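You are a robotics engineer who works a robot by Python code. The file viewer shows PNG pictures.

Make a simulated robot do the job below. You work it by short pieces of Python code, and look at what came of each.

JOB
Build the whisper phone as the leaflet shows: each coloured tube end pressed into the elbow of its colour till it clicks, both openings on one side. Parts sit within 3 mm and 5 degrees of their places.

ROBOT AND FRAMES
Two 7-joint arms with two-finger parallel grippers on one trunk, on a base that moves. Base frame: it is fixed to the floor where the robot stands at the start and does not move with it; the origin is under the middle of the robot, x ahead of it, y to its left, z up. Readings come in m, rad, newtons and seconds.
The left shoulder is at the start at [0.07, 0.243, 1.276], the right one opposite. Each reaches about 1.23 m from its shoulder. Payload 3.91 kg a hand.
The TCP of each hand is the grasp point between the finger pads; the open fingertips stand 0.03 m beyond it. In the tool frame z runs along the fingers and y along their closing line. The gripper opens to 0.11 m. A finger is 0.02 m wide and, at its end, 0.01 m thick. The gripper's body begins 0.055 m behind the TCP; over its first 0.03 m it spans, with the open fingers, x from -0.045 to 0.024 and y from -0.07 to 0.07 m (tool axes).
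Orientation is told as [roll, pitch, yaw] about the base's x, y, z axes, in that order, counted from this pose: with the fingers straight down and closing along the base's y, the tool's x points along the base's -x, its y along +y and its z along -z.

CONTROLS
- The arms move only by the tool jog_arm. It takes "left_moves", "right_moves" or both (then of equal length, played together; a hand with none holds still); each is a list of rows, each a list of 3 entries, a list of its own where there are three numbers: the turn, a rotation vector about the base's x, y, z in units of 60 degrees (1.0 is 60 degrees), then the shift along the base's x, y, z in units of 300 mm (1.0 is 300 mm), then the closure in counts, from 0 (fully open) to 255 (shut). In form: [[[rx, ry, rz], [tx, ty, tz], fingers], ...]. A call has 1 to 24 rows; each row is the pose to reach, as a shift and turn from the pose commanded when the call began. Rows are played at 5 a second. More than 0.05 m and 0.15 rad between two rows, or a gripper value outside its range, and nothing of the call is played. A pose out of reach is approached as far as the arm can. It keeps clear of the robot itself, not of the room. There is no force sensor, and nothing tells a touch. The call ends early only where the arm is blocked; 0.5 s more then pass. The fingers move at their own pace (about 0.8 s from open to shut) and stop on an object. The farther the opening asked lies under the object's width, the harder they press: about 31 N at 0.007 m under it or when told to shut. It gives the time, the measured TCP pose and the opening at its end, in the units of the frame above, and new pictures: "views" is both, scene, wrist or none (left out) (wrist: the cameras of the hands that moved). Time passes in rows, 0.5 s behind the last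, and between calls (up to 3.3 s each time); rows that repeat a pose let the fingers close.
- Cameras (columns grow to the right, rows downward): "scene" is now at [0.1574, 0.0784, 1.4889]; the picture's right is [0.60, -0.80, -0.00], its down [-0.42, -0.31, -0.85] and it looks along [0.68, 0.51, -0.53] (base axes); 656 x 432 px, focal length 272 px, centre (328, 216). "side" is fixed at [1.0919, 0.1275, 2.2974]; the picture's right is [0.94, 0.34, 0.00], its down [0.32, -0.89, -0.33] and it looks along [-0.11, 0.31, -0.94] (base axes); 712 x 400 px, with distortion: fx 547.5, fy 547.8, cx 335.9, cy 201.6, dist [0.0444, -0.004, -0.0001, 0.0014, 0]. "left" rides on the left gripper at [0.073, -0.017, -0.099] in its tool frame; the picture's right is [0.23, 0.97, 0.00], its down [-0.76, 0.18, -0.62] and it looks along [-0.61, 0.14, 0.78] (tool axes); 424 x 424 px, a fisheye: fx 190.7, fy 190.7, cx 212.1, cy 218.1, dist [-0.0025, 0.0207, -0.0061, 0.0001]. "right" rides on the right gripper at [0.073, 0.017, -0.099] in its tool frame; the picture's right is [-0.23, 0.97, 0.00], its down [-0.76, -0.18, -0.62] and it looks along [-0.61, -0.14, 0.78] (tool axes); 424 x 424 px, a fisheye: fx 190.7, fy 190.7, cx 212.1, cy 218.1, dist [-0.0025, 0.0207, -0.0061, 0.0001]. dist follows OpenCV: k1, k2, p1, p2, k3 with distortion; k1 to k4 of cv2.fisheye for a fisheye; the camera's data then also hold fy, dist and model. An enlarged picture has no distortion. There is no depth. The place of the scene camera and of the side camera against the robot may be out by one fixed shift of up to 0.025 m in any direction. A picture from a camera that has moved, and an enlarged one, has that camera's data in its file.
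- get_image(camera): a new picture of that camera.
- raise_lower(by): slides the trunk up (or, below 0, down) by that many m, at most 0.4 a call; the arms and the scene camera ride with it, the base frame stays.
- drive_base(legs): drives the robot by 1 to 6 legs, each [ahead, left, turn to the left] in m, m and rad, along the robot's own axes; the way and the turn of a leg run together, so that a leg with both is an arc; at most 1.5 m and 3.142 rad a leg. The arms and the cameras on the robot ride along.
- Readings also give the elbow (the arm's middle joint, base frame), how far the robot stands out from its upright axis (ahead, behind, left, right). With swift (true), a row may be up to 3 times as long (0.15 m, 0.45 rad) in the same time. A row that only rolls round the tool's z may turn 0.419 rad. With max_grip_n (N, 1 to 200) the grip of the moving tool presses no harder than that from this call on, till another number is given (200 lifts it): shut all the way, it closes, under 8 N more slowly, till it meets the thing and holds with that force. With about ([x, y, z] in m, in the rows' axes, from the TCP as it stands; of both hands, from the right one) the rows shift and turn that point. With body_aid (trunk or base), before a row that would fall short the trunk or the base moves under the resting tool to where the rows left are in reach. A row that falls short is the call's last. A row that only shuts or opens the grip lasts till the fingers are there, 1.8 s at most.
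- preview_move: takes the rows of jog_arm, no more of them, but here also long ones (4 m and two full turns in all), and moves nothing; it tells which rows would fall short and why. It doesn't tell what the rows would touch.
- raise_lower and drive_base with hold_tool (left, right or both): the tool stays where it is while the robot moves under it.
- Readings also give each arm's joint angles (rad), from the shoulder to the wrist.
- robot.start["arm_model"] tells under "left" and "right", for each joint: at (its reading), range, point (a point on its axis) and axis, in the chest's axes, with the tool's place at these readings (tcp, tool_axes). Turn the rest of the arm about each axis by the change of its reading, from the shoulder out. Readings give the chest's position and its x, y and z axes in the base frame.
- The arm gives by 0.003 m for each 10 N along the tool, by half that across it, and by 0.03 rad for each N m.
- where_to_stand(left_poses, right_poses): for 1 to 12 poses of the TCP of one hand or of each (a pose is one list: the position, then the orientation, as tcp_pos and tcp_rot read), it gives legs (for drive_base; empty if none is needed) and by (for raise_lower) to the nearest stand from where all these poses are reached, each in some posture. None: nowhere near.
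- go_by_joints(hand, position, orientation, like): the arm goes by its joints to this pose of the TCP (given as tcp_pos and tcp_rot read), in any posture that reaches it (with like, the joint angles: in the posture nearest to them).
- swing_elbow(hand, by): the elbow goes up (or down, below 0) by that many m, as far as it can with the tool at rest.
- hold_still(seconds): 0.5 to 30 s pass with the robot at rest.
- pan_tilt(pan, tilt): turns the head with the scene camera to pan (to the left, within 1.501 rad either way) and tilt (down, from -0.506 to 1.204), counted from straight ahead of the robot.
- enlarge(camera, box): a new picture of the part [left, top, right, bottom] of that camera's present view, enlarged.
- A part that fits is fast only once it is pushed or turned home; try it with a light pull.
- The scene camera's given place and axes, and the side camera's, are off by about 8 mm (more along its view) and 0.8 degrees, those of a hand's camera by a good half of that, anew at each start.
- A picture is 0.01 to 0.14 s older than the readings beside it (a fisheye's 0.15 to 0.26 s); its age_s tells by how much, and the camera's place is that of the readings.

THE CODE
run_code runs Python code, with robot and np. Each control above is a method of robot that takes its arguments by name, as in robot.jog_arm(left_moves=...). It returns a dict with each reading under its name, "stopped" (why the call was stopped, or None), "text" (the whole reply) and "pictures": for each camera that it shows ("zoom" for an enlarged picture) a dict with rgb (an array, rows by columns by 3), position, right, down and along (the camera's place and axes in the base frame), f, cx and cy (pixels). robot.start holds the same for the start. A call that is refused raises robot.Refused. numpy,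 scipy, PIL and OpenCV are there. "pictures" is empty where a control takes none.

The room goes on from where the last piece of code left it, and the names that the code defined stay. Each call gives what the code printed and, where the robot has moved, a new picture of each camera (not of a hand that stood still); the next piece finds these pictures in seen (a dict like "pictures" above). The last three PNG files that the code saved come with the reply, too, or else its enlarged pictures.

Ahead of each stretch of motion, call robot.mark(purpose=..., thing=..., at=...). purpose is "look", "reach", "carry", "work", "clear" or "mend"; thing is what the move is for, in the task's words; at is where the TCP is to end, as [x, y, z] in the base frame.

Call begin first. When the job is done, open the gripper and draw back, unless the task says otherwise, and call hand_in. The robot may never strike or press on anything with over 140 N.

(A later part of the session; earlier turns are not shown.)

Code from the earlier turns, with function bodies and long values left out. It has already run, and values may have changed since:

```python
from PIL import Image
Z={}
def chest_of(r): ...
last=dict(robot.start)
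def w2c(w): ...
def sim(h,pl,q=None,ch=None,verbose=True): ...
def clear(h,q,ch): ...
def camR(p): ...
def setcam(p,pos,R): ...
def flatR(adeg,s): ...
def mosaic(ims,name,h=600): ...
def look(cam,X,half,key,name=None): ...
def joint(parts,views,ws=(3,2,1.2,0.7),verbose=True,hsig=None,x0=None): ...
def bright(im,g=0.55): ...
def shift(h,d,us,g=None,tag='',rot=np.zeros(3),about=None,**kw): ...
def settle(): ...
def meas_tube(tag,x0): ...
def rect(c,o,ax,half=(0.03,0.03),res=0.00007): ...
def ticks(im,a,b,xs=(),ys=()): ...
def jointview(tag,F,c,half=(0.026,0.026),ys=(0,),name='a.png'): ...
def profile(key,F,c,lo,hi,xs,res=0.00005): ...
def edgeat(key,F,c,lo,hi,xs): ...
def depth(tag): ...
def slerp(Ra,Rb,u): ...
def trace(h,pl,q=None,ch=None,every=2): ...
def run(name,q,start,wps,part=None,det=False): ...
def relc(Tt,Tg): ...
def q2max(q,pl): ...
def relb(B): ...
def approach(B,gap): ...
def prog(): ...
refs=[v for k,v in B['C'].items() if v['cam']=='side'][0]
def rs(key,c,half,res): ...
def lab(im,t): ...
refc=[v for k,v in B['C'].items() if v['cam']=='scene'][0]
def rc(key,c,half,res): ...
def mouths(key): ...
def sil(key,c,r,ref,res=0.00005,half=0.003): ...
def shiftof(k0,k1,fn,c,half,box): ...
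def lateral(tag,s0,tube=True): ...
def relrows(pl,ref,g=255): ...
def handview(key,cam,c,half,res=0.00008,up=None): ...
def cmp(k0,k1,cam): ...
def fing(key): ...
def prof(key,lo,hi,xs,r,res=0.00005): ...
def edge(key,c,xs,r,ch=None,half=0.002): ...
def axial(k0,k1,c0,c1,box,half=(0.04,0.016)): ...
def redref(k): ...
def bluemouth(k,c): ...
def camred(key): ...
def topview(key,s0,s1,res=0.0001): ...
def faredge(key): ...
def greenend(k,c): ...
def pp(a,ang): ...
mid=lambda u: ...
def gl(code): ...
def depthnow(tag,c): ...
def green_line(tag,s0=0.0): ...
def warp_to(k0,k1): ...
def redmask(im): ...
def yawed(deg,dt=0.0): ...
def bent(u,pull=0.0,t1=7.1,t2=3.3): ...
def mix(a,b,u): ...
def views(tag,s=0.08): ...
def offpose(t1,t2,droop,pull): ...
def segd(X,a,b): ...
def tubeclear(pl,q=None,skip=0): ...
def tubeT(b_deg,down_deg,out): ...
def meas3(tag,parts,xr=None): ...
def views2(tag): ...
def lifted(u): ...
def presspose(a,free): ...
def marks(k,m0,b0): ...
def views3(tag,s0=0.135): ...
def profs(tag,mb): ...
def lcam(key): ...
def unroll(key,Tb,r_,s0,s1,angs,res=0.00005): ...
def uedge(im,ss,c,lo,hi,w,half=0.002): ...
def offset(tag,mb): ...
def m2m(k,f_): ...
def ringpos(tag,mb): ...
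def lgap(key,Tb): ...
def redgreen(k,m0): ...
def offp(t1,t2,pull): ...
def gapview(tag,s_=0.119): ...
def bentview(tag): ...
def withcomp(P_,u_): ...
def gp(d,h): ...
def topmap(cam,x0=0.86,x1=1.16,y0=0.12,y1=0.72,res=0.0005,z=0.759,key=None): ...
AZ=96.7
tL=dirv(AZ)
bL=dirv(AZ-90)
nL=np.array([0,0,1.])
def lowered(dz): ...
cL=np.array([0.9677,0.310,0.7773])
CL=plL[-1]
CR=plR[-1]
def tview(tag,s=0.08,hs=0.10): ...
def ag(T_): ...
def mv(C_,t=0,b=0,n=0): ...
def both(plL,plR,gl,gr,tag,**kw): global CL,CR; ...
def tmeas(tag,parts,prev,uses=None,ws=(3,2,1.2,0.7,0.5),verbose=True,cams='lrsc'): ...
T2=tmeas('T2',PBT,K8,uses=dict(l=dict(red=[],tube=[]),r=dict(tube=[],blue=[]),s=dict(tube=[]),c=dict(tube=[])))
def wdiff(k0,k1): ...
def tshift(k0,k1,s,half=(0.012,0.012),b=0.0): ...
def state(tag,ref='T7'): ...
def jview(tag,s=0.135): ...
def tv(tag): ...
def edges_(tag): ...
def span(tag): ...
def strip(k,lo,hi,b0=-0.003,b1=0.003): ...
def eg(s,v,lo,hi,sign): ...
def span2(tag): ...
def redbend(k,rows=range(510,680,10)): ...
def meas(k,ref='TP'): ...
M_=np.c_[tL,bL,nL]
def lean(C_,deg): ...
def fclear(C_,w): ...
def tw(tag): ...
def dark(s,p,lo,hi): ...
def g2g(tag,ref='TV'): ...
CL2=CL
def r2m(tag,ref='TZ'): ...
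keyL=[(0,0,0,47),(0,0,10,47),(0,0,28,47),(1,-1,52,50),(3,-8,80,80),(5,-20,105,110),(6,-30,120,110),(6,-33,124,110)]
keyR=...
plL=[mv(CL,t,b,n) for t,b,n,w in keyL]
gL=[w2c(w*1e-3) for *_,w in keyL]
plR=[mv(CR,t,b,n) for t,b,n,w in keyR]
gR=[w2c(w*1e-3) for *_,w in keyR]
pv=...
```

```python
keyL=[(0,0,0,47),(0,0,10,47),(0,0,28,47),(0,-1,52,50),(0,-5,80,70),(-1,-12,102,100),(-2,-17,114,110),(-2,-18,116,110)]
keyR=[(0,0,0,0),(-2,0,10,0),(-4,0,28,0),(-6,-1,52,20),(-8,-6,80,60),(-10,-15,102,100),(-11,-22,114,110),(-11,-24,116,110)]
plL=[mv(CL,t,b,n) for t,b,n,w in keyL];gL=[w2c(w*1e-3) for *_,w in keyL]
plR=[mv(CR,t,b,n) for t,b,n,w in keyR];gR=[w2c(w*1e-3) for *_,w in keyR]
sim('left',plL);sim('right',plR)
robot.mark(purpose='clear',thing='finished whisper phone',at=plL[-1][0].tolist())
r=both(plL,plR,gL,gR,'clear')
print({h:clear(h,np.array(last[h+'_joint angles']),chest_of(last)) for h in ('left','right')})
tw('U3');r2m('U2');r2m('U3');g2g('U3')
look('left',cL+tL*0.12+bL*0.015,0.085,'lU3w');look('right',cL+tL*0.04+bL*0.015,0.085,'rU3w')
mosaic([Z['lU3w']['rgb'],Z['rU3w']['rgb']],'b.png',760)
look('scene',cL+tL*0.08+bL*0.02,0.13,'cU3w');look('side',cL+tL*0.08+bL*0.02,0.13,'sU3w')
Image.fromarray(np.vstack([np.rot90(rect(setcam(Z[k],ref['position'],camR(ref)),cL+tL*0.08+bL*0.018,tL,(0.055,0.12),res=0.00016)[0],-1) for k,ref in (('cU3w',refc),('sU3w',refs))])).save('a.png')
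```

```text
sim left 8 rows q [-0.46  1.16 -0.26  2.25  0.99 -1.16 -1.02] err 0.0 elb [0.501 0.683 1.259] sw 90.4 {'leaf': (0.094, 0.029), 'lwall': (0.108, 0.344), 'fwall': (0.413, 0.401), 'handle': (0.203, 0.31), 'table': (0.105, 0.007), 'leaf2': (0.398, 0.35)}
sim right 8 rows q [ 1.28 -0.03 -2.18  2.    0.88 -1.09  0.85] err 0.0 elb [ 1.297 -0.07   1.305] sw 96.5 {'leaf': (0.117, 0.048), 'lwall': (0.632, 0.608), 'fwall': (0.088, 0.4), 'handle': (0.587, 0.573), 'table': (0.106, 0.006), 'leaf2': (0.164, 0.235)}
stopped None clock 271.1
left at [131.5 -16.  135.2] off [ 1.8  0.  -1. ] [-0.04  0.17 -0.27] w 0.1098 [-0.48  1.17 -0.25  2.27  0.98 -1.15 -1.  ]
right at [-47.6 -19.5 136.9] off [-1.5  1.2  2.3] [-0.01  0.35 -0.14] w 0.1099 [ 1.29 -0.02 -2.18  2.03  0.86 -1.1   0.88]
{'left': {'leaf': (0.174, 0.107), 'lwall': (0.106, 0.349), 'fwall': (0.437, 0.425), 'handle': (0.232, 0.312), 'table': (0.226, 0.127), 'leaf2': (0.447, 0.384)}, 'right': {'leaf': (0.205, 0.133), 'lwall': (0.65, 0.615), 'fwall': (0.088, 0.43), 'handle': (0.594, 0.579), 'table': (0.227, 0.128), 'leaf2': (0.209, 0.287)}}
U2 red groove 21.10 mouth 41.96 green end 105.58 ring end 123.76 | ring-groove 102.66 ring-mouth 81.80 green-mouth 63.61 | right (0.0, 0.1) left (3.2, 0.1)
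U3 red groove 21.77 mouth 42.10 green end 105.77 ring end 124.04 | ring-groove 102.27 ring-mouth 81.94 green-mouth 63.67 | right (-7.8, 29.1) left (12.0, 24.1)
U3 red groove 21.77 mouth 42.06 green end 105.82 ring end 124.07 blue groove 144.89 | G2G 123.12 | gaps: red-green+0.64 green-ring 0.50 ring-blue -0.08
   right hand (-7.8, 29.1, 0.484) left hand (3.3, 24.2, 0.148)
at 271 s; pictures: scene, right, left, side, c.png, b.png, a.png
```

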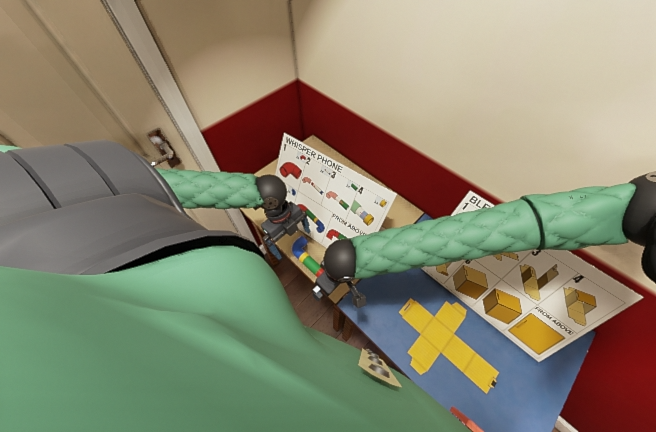

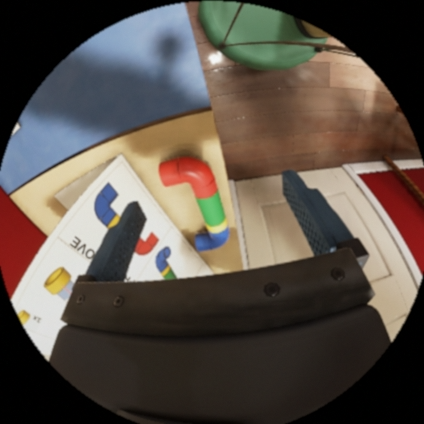

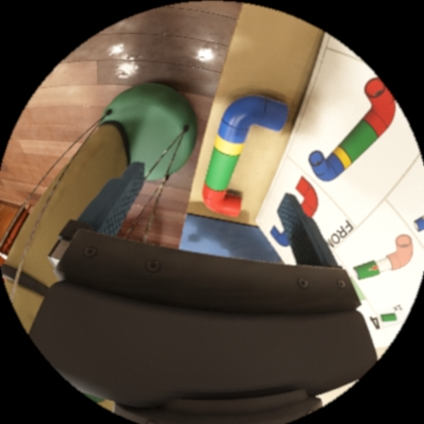

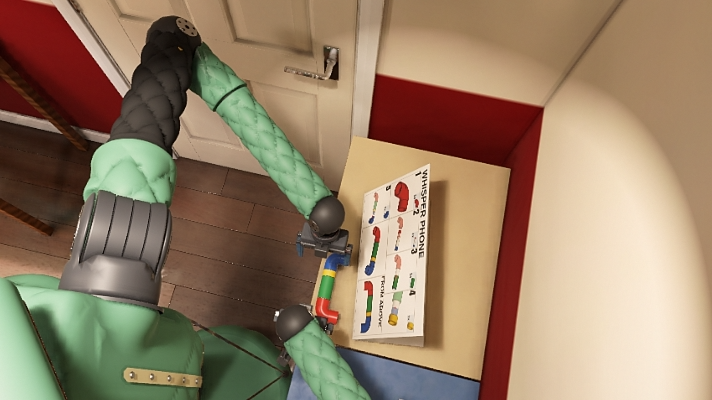

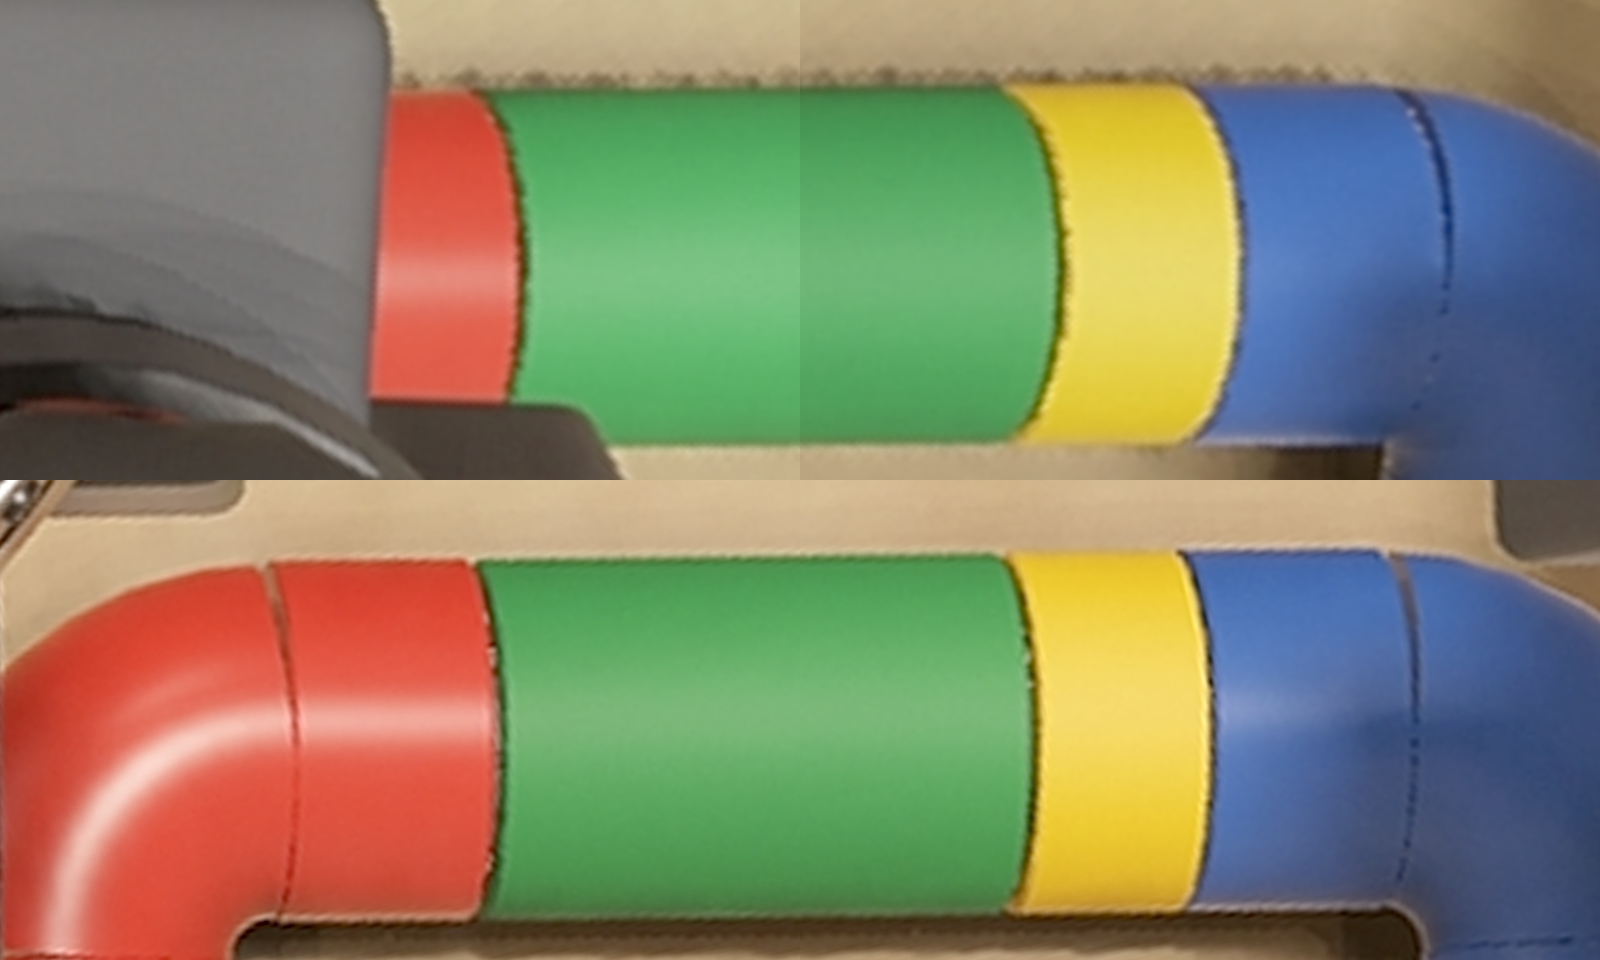

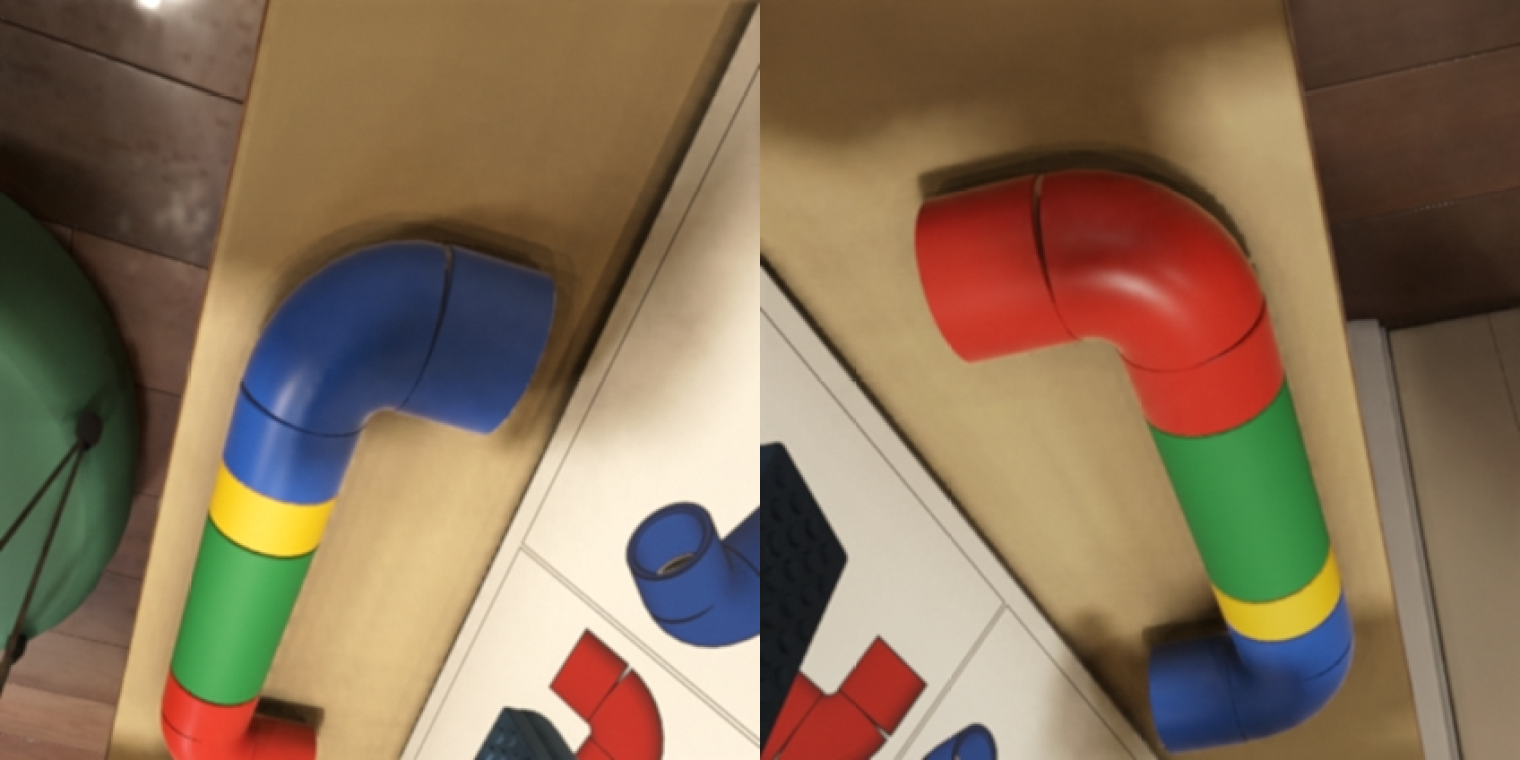

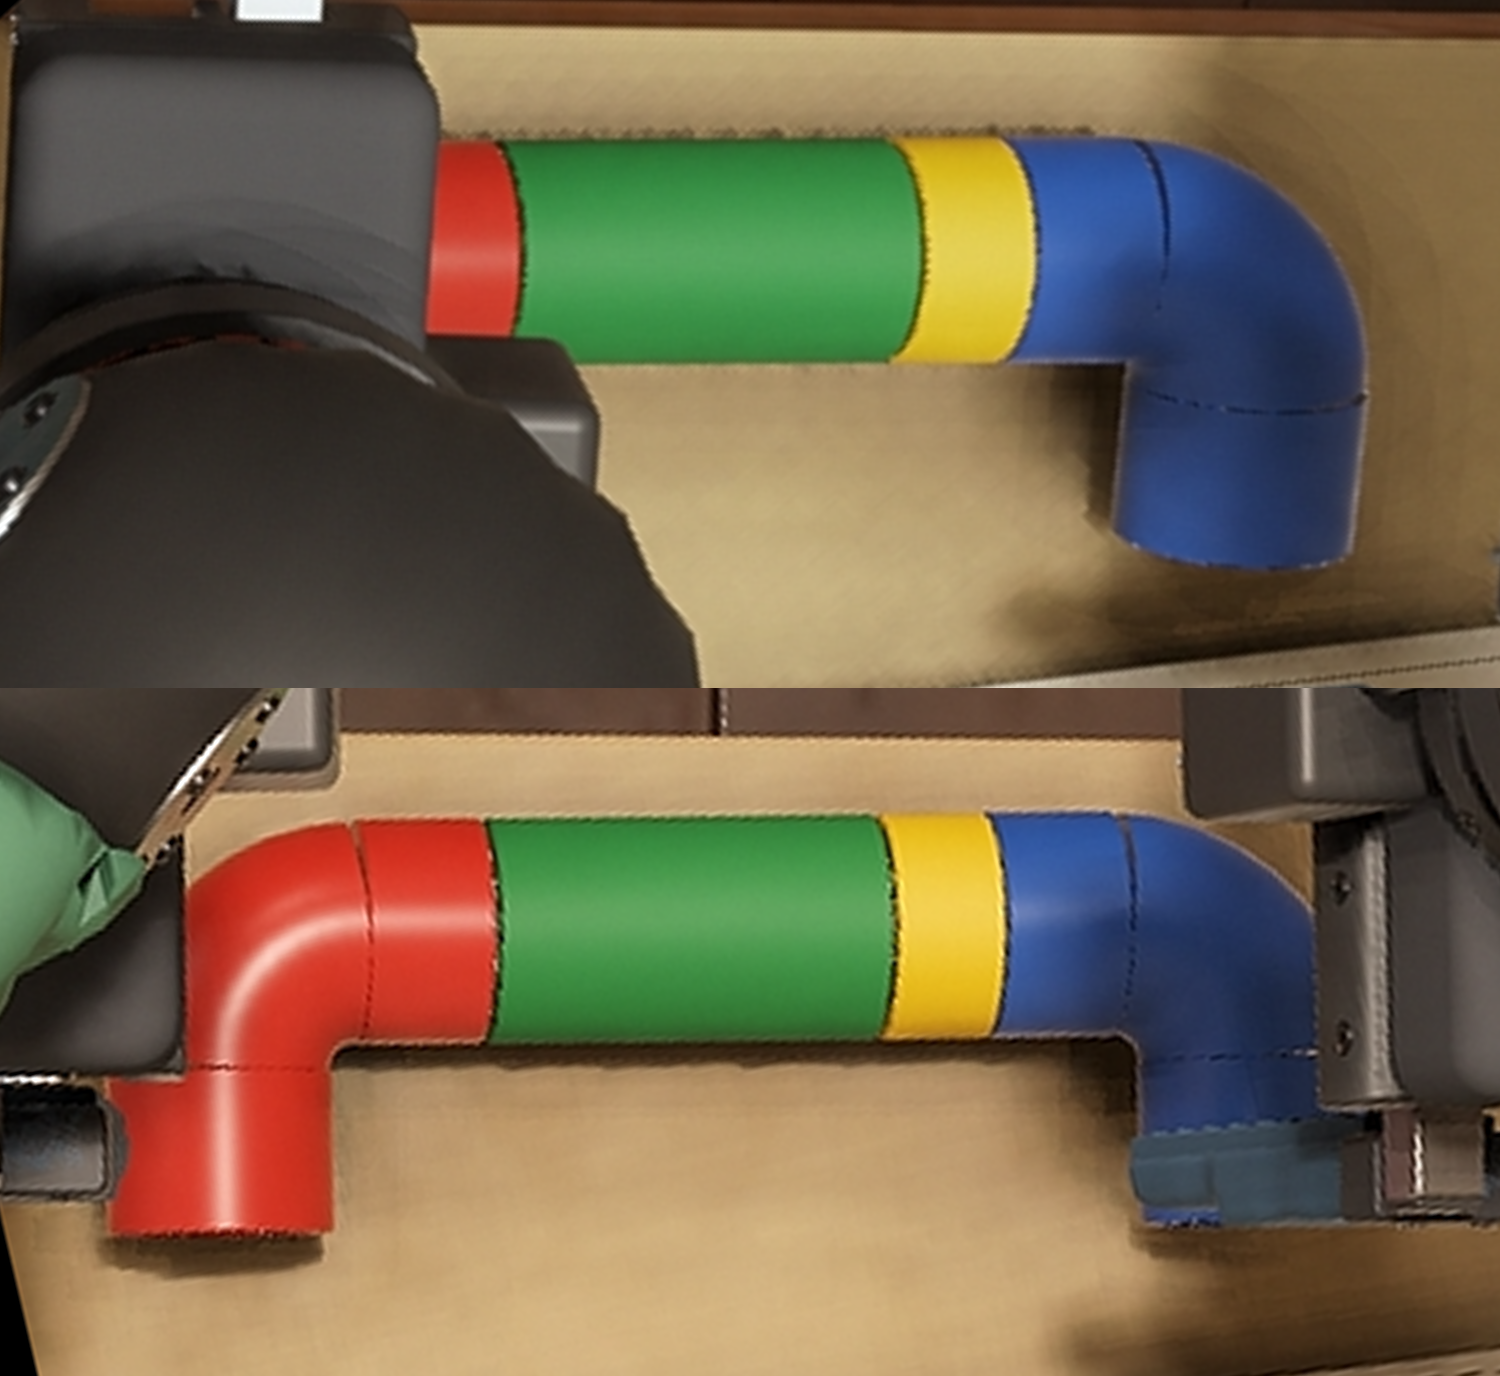

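```python
for a_,b_ in (('lU4','lU3w'),('rU4','rU3w'),('sU4','sU3w'),('cU4','cU3w')): Z[a_]=Z[b_]
Tr=(cL+M_@np.array([-3.4,2.3,0])*1e-3,flatR(AZ-0.4,-1));Tb=(cL+M_@np.array([162.0,1.0,0])*1e-3,flatR(AZ-180-0.4,1))
print((M_.T@Tr[1]).round(2),(M_.T@Tb[1]).round(2))
sg_=[.002,.002,.001,.08,.02,.02]
PBF=dict(red=dict(kind='elbow',hand=None,T=Tr,sig=[.002,.002,.001,.05,.08,.03],c=np.array([0.02,0,0])),blue=dict(kind='elbow',hand=None,T=Tb,sig=[.002,.002,.001,.05,.08,.03],c=np.array([0.02,0,0])),
  green=dict(kind='green',hand=None,T=(cL+M_@np.array([39.3,2.0,-0.3])*1e-3,np.c_[nL,np.cross(tL,nL),tL]),sig=[.001,.001,.001,.01,.01,.01]),ring=dict(kind='ring',hand=None,T=(cL+M_@np.array([102.0,1.4,-0.3])*1e-3,np.c_[nL,np.cross(tL,nL),tL]),sig=[.001,.001,.001,.01,.01,.01]))
U4=tmeas('U4',PBF,T2,ws=(4,3,2,1.2,0.7,0.5))
Rr,Rb=U4['T']['red'][1],U4['T']['blue'][1]
print('angle between the openings %.2f deg, socket axes %.2f deg'%(np.degrees(np.arccos(Rr[:,1]@Rb[:,1])),np.degrees(np.arccos(-Rr[:,0]@Rb[:,0]))))
```

```text
[[ 1.   -0.01  0.  ]
 [ 0.01  1.    0.  ]
 [ 0.    0.   -1.  ]] [[-1.   -0.01  0.  ]
 [-0.01  1.    0.  ]
 [ 0.    0.    1.  ]]
lU4 red {-1: (36, 0.23), 0: (21, 0.1), 1: (12, 0.61)}
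lU4 blue {-1: (84, 0.43), 0: (29, 0.11), 1: (29, 0.12)}
lU4 green {-1: (61, 0.14), 0: (29, 1.34), 1: (19, 0.03)}
lU4 ring {-1: (14, 0.37), 0: (29, 0.17), 1: (20, 0.13)}
rU4 red {-1: (84, 0.26), 0: (29, 0.2), 1: (29, 0.1)}
rU4 blue {-1: (59, 0.22), 0: (17, 0.1), 1: (29, 0.12)}
rU4 green {-1: (62, 0.07), 0: (25, 0.1), 1: (29, 0.15)}
rU4 ring {-1: (14, 0.16), 0: (18, 0.29), 1: (29, 0.18)}
sU4 red {-1: (61, 0.15), 0: (24, 0.1), 1: (46, 0.19)}
sU4 blue {-1: (49, 0.22), 0: (22, 0.16), 1: (12, 0.44)}
sU4 green {-1: (62, 0.07), 0: (26, 0.68), 1: (25, 0.32)}
sU4 ring {-1: (16, 0.15), 0: (24, 0.1), 1: (25, 0.08)}
cU4 red {-1: (3, 0.04), 0: (20, 0.1)}
cU4 blue {-1: (84, 0.23), 0: (22, 0.06), 1: (30, 0.16)}
cU4 green {-1: (55, 0.06), 0: (20, 0.51), 1: (30, 0.23)}
cU4 ring {-1: (16, 0.34), 0: (23, 0.26), 1: (30, 0.15)}
  d red [-1.42 -0.01  0.45] [ 1.39 -1.07 -0.65]
  d blue [ 2.53  0.49 -0.04] [-0.61  1.11  1.16]
  d green [-1.14  0.18 -0.37] [0.51 0.52 0.01]
  d ring [-0.33  0.28 -1.29] [0.34 0.6  0.  ]
  d lU4 [-0.06  0.14 -0.56] [0.16 0.01 0.  ]
  d rU4 [ 0.02 -0.04  0.04] [ 0.02 -0.02  0.06]
  d sU4 [ 0.08 -1.3   5.31] [0.   0.06 0.19]
  d cU4 [ 1.2  -2.41  1.7 ] [ 0.03 -0.03 -0.17]
  d right hand [0.09 0.48 1.35] [-0.03  0.    0.11]
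red mouth [37.18  2.32 -0.86] axis b,n [-0.26 -1.07] roll -1.39
blue mouth [117.47   1.63  -0.47] axis b,n [-0.75  1.11] roll -0.60
green start [38.93  2.18 -1.44] axis b,n [-0.51  0.52] 
ring start [100.71   1.68  -0.63] axis b,n [-0.34  0.6 ] 
angle between the openings 0.95 deg, socket axes 2.23 deg
at 271 s; pictures: a.png, b.png
```

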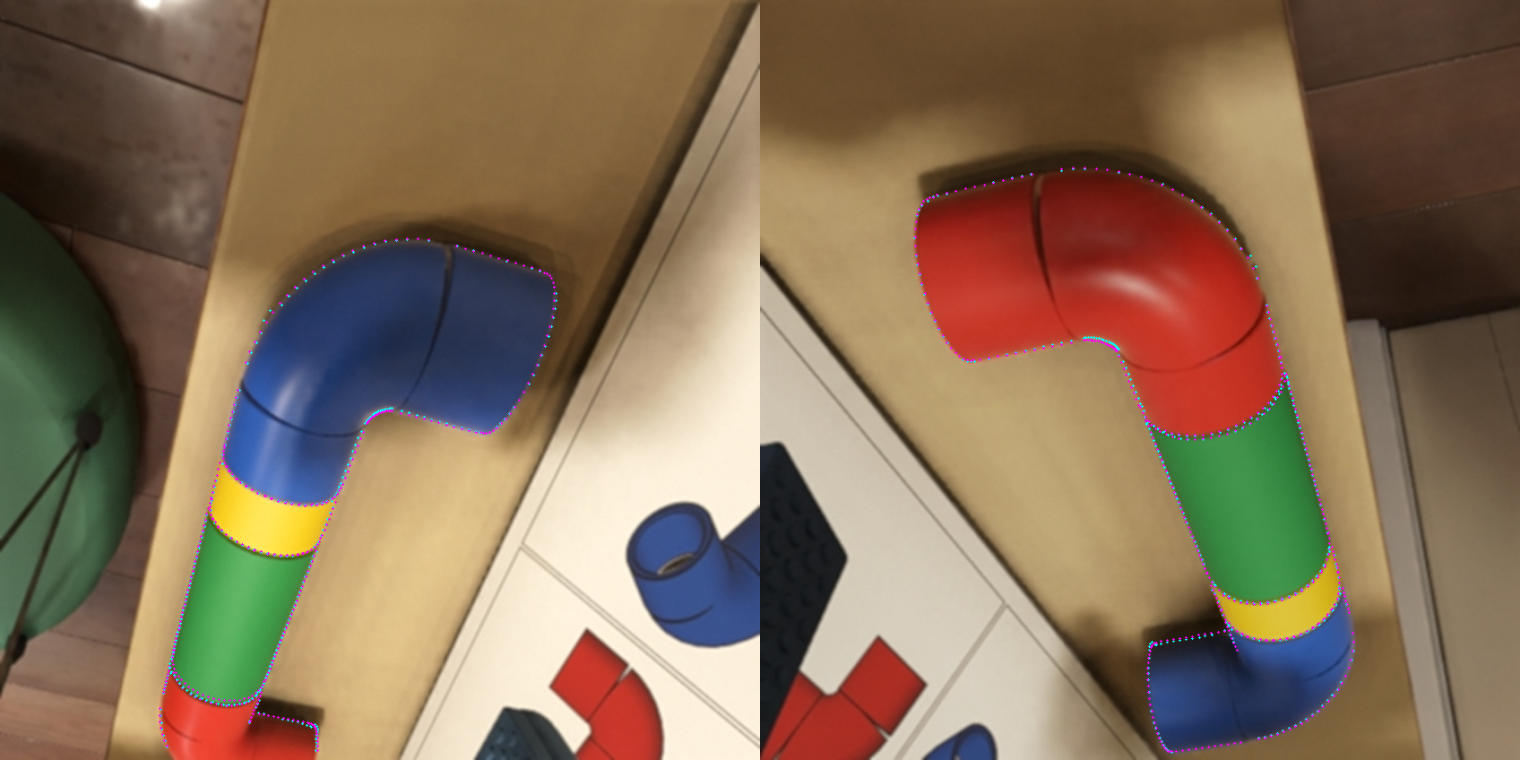

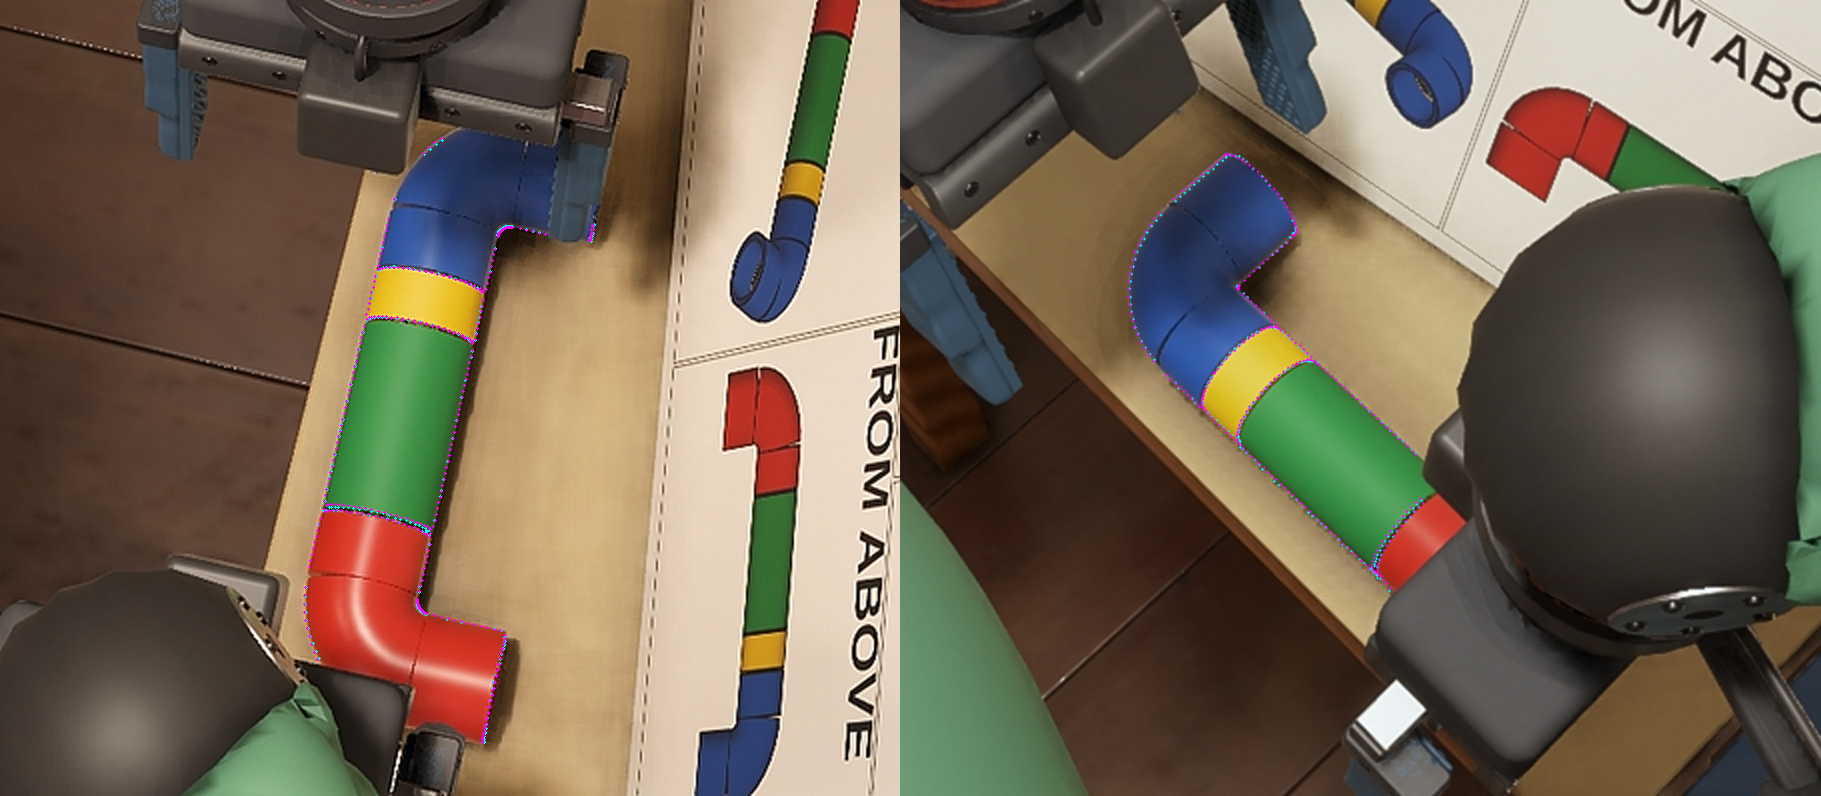

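Request:
hand_in()

```text
Handed in.
```

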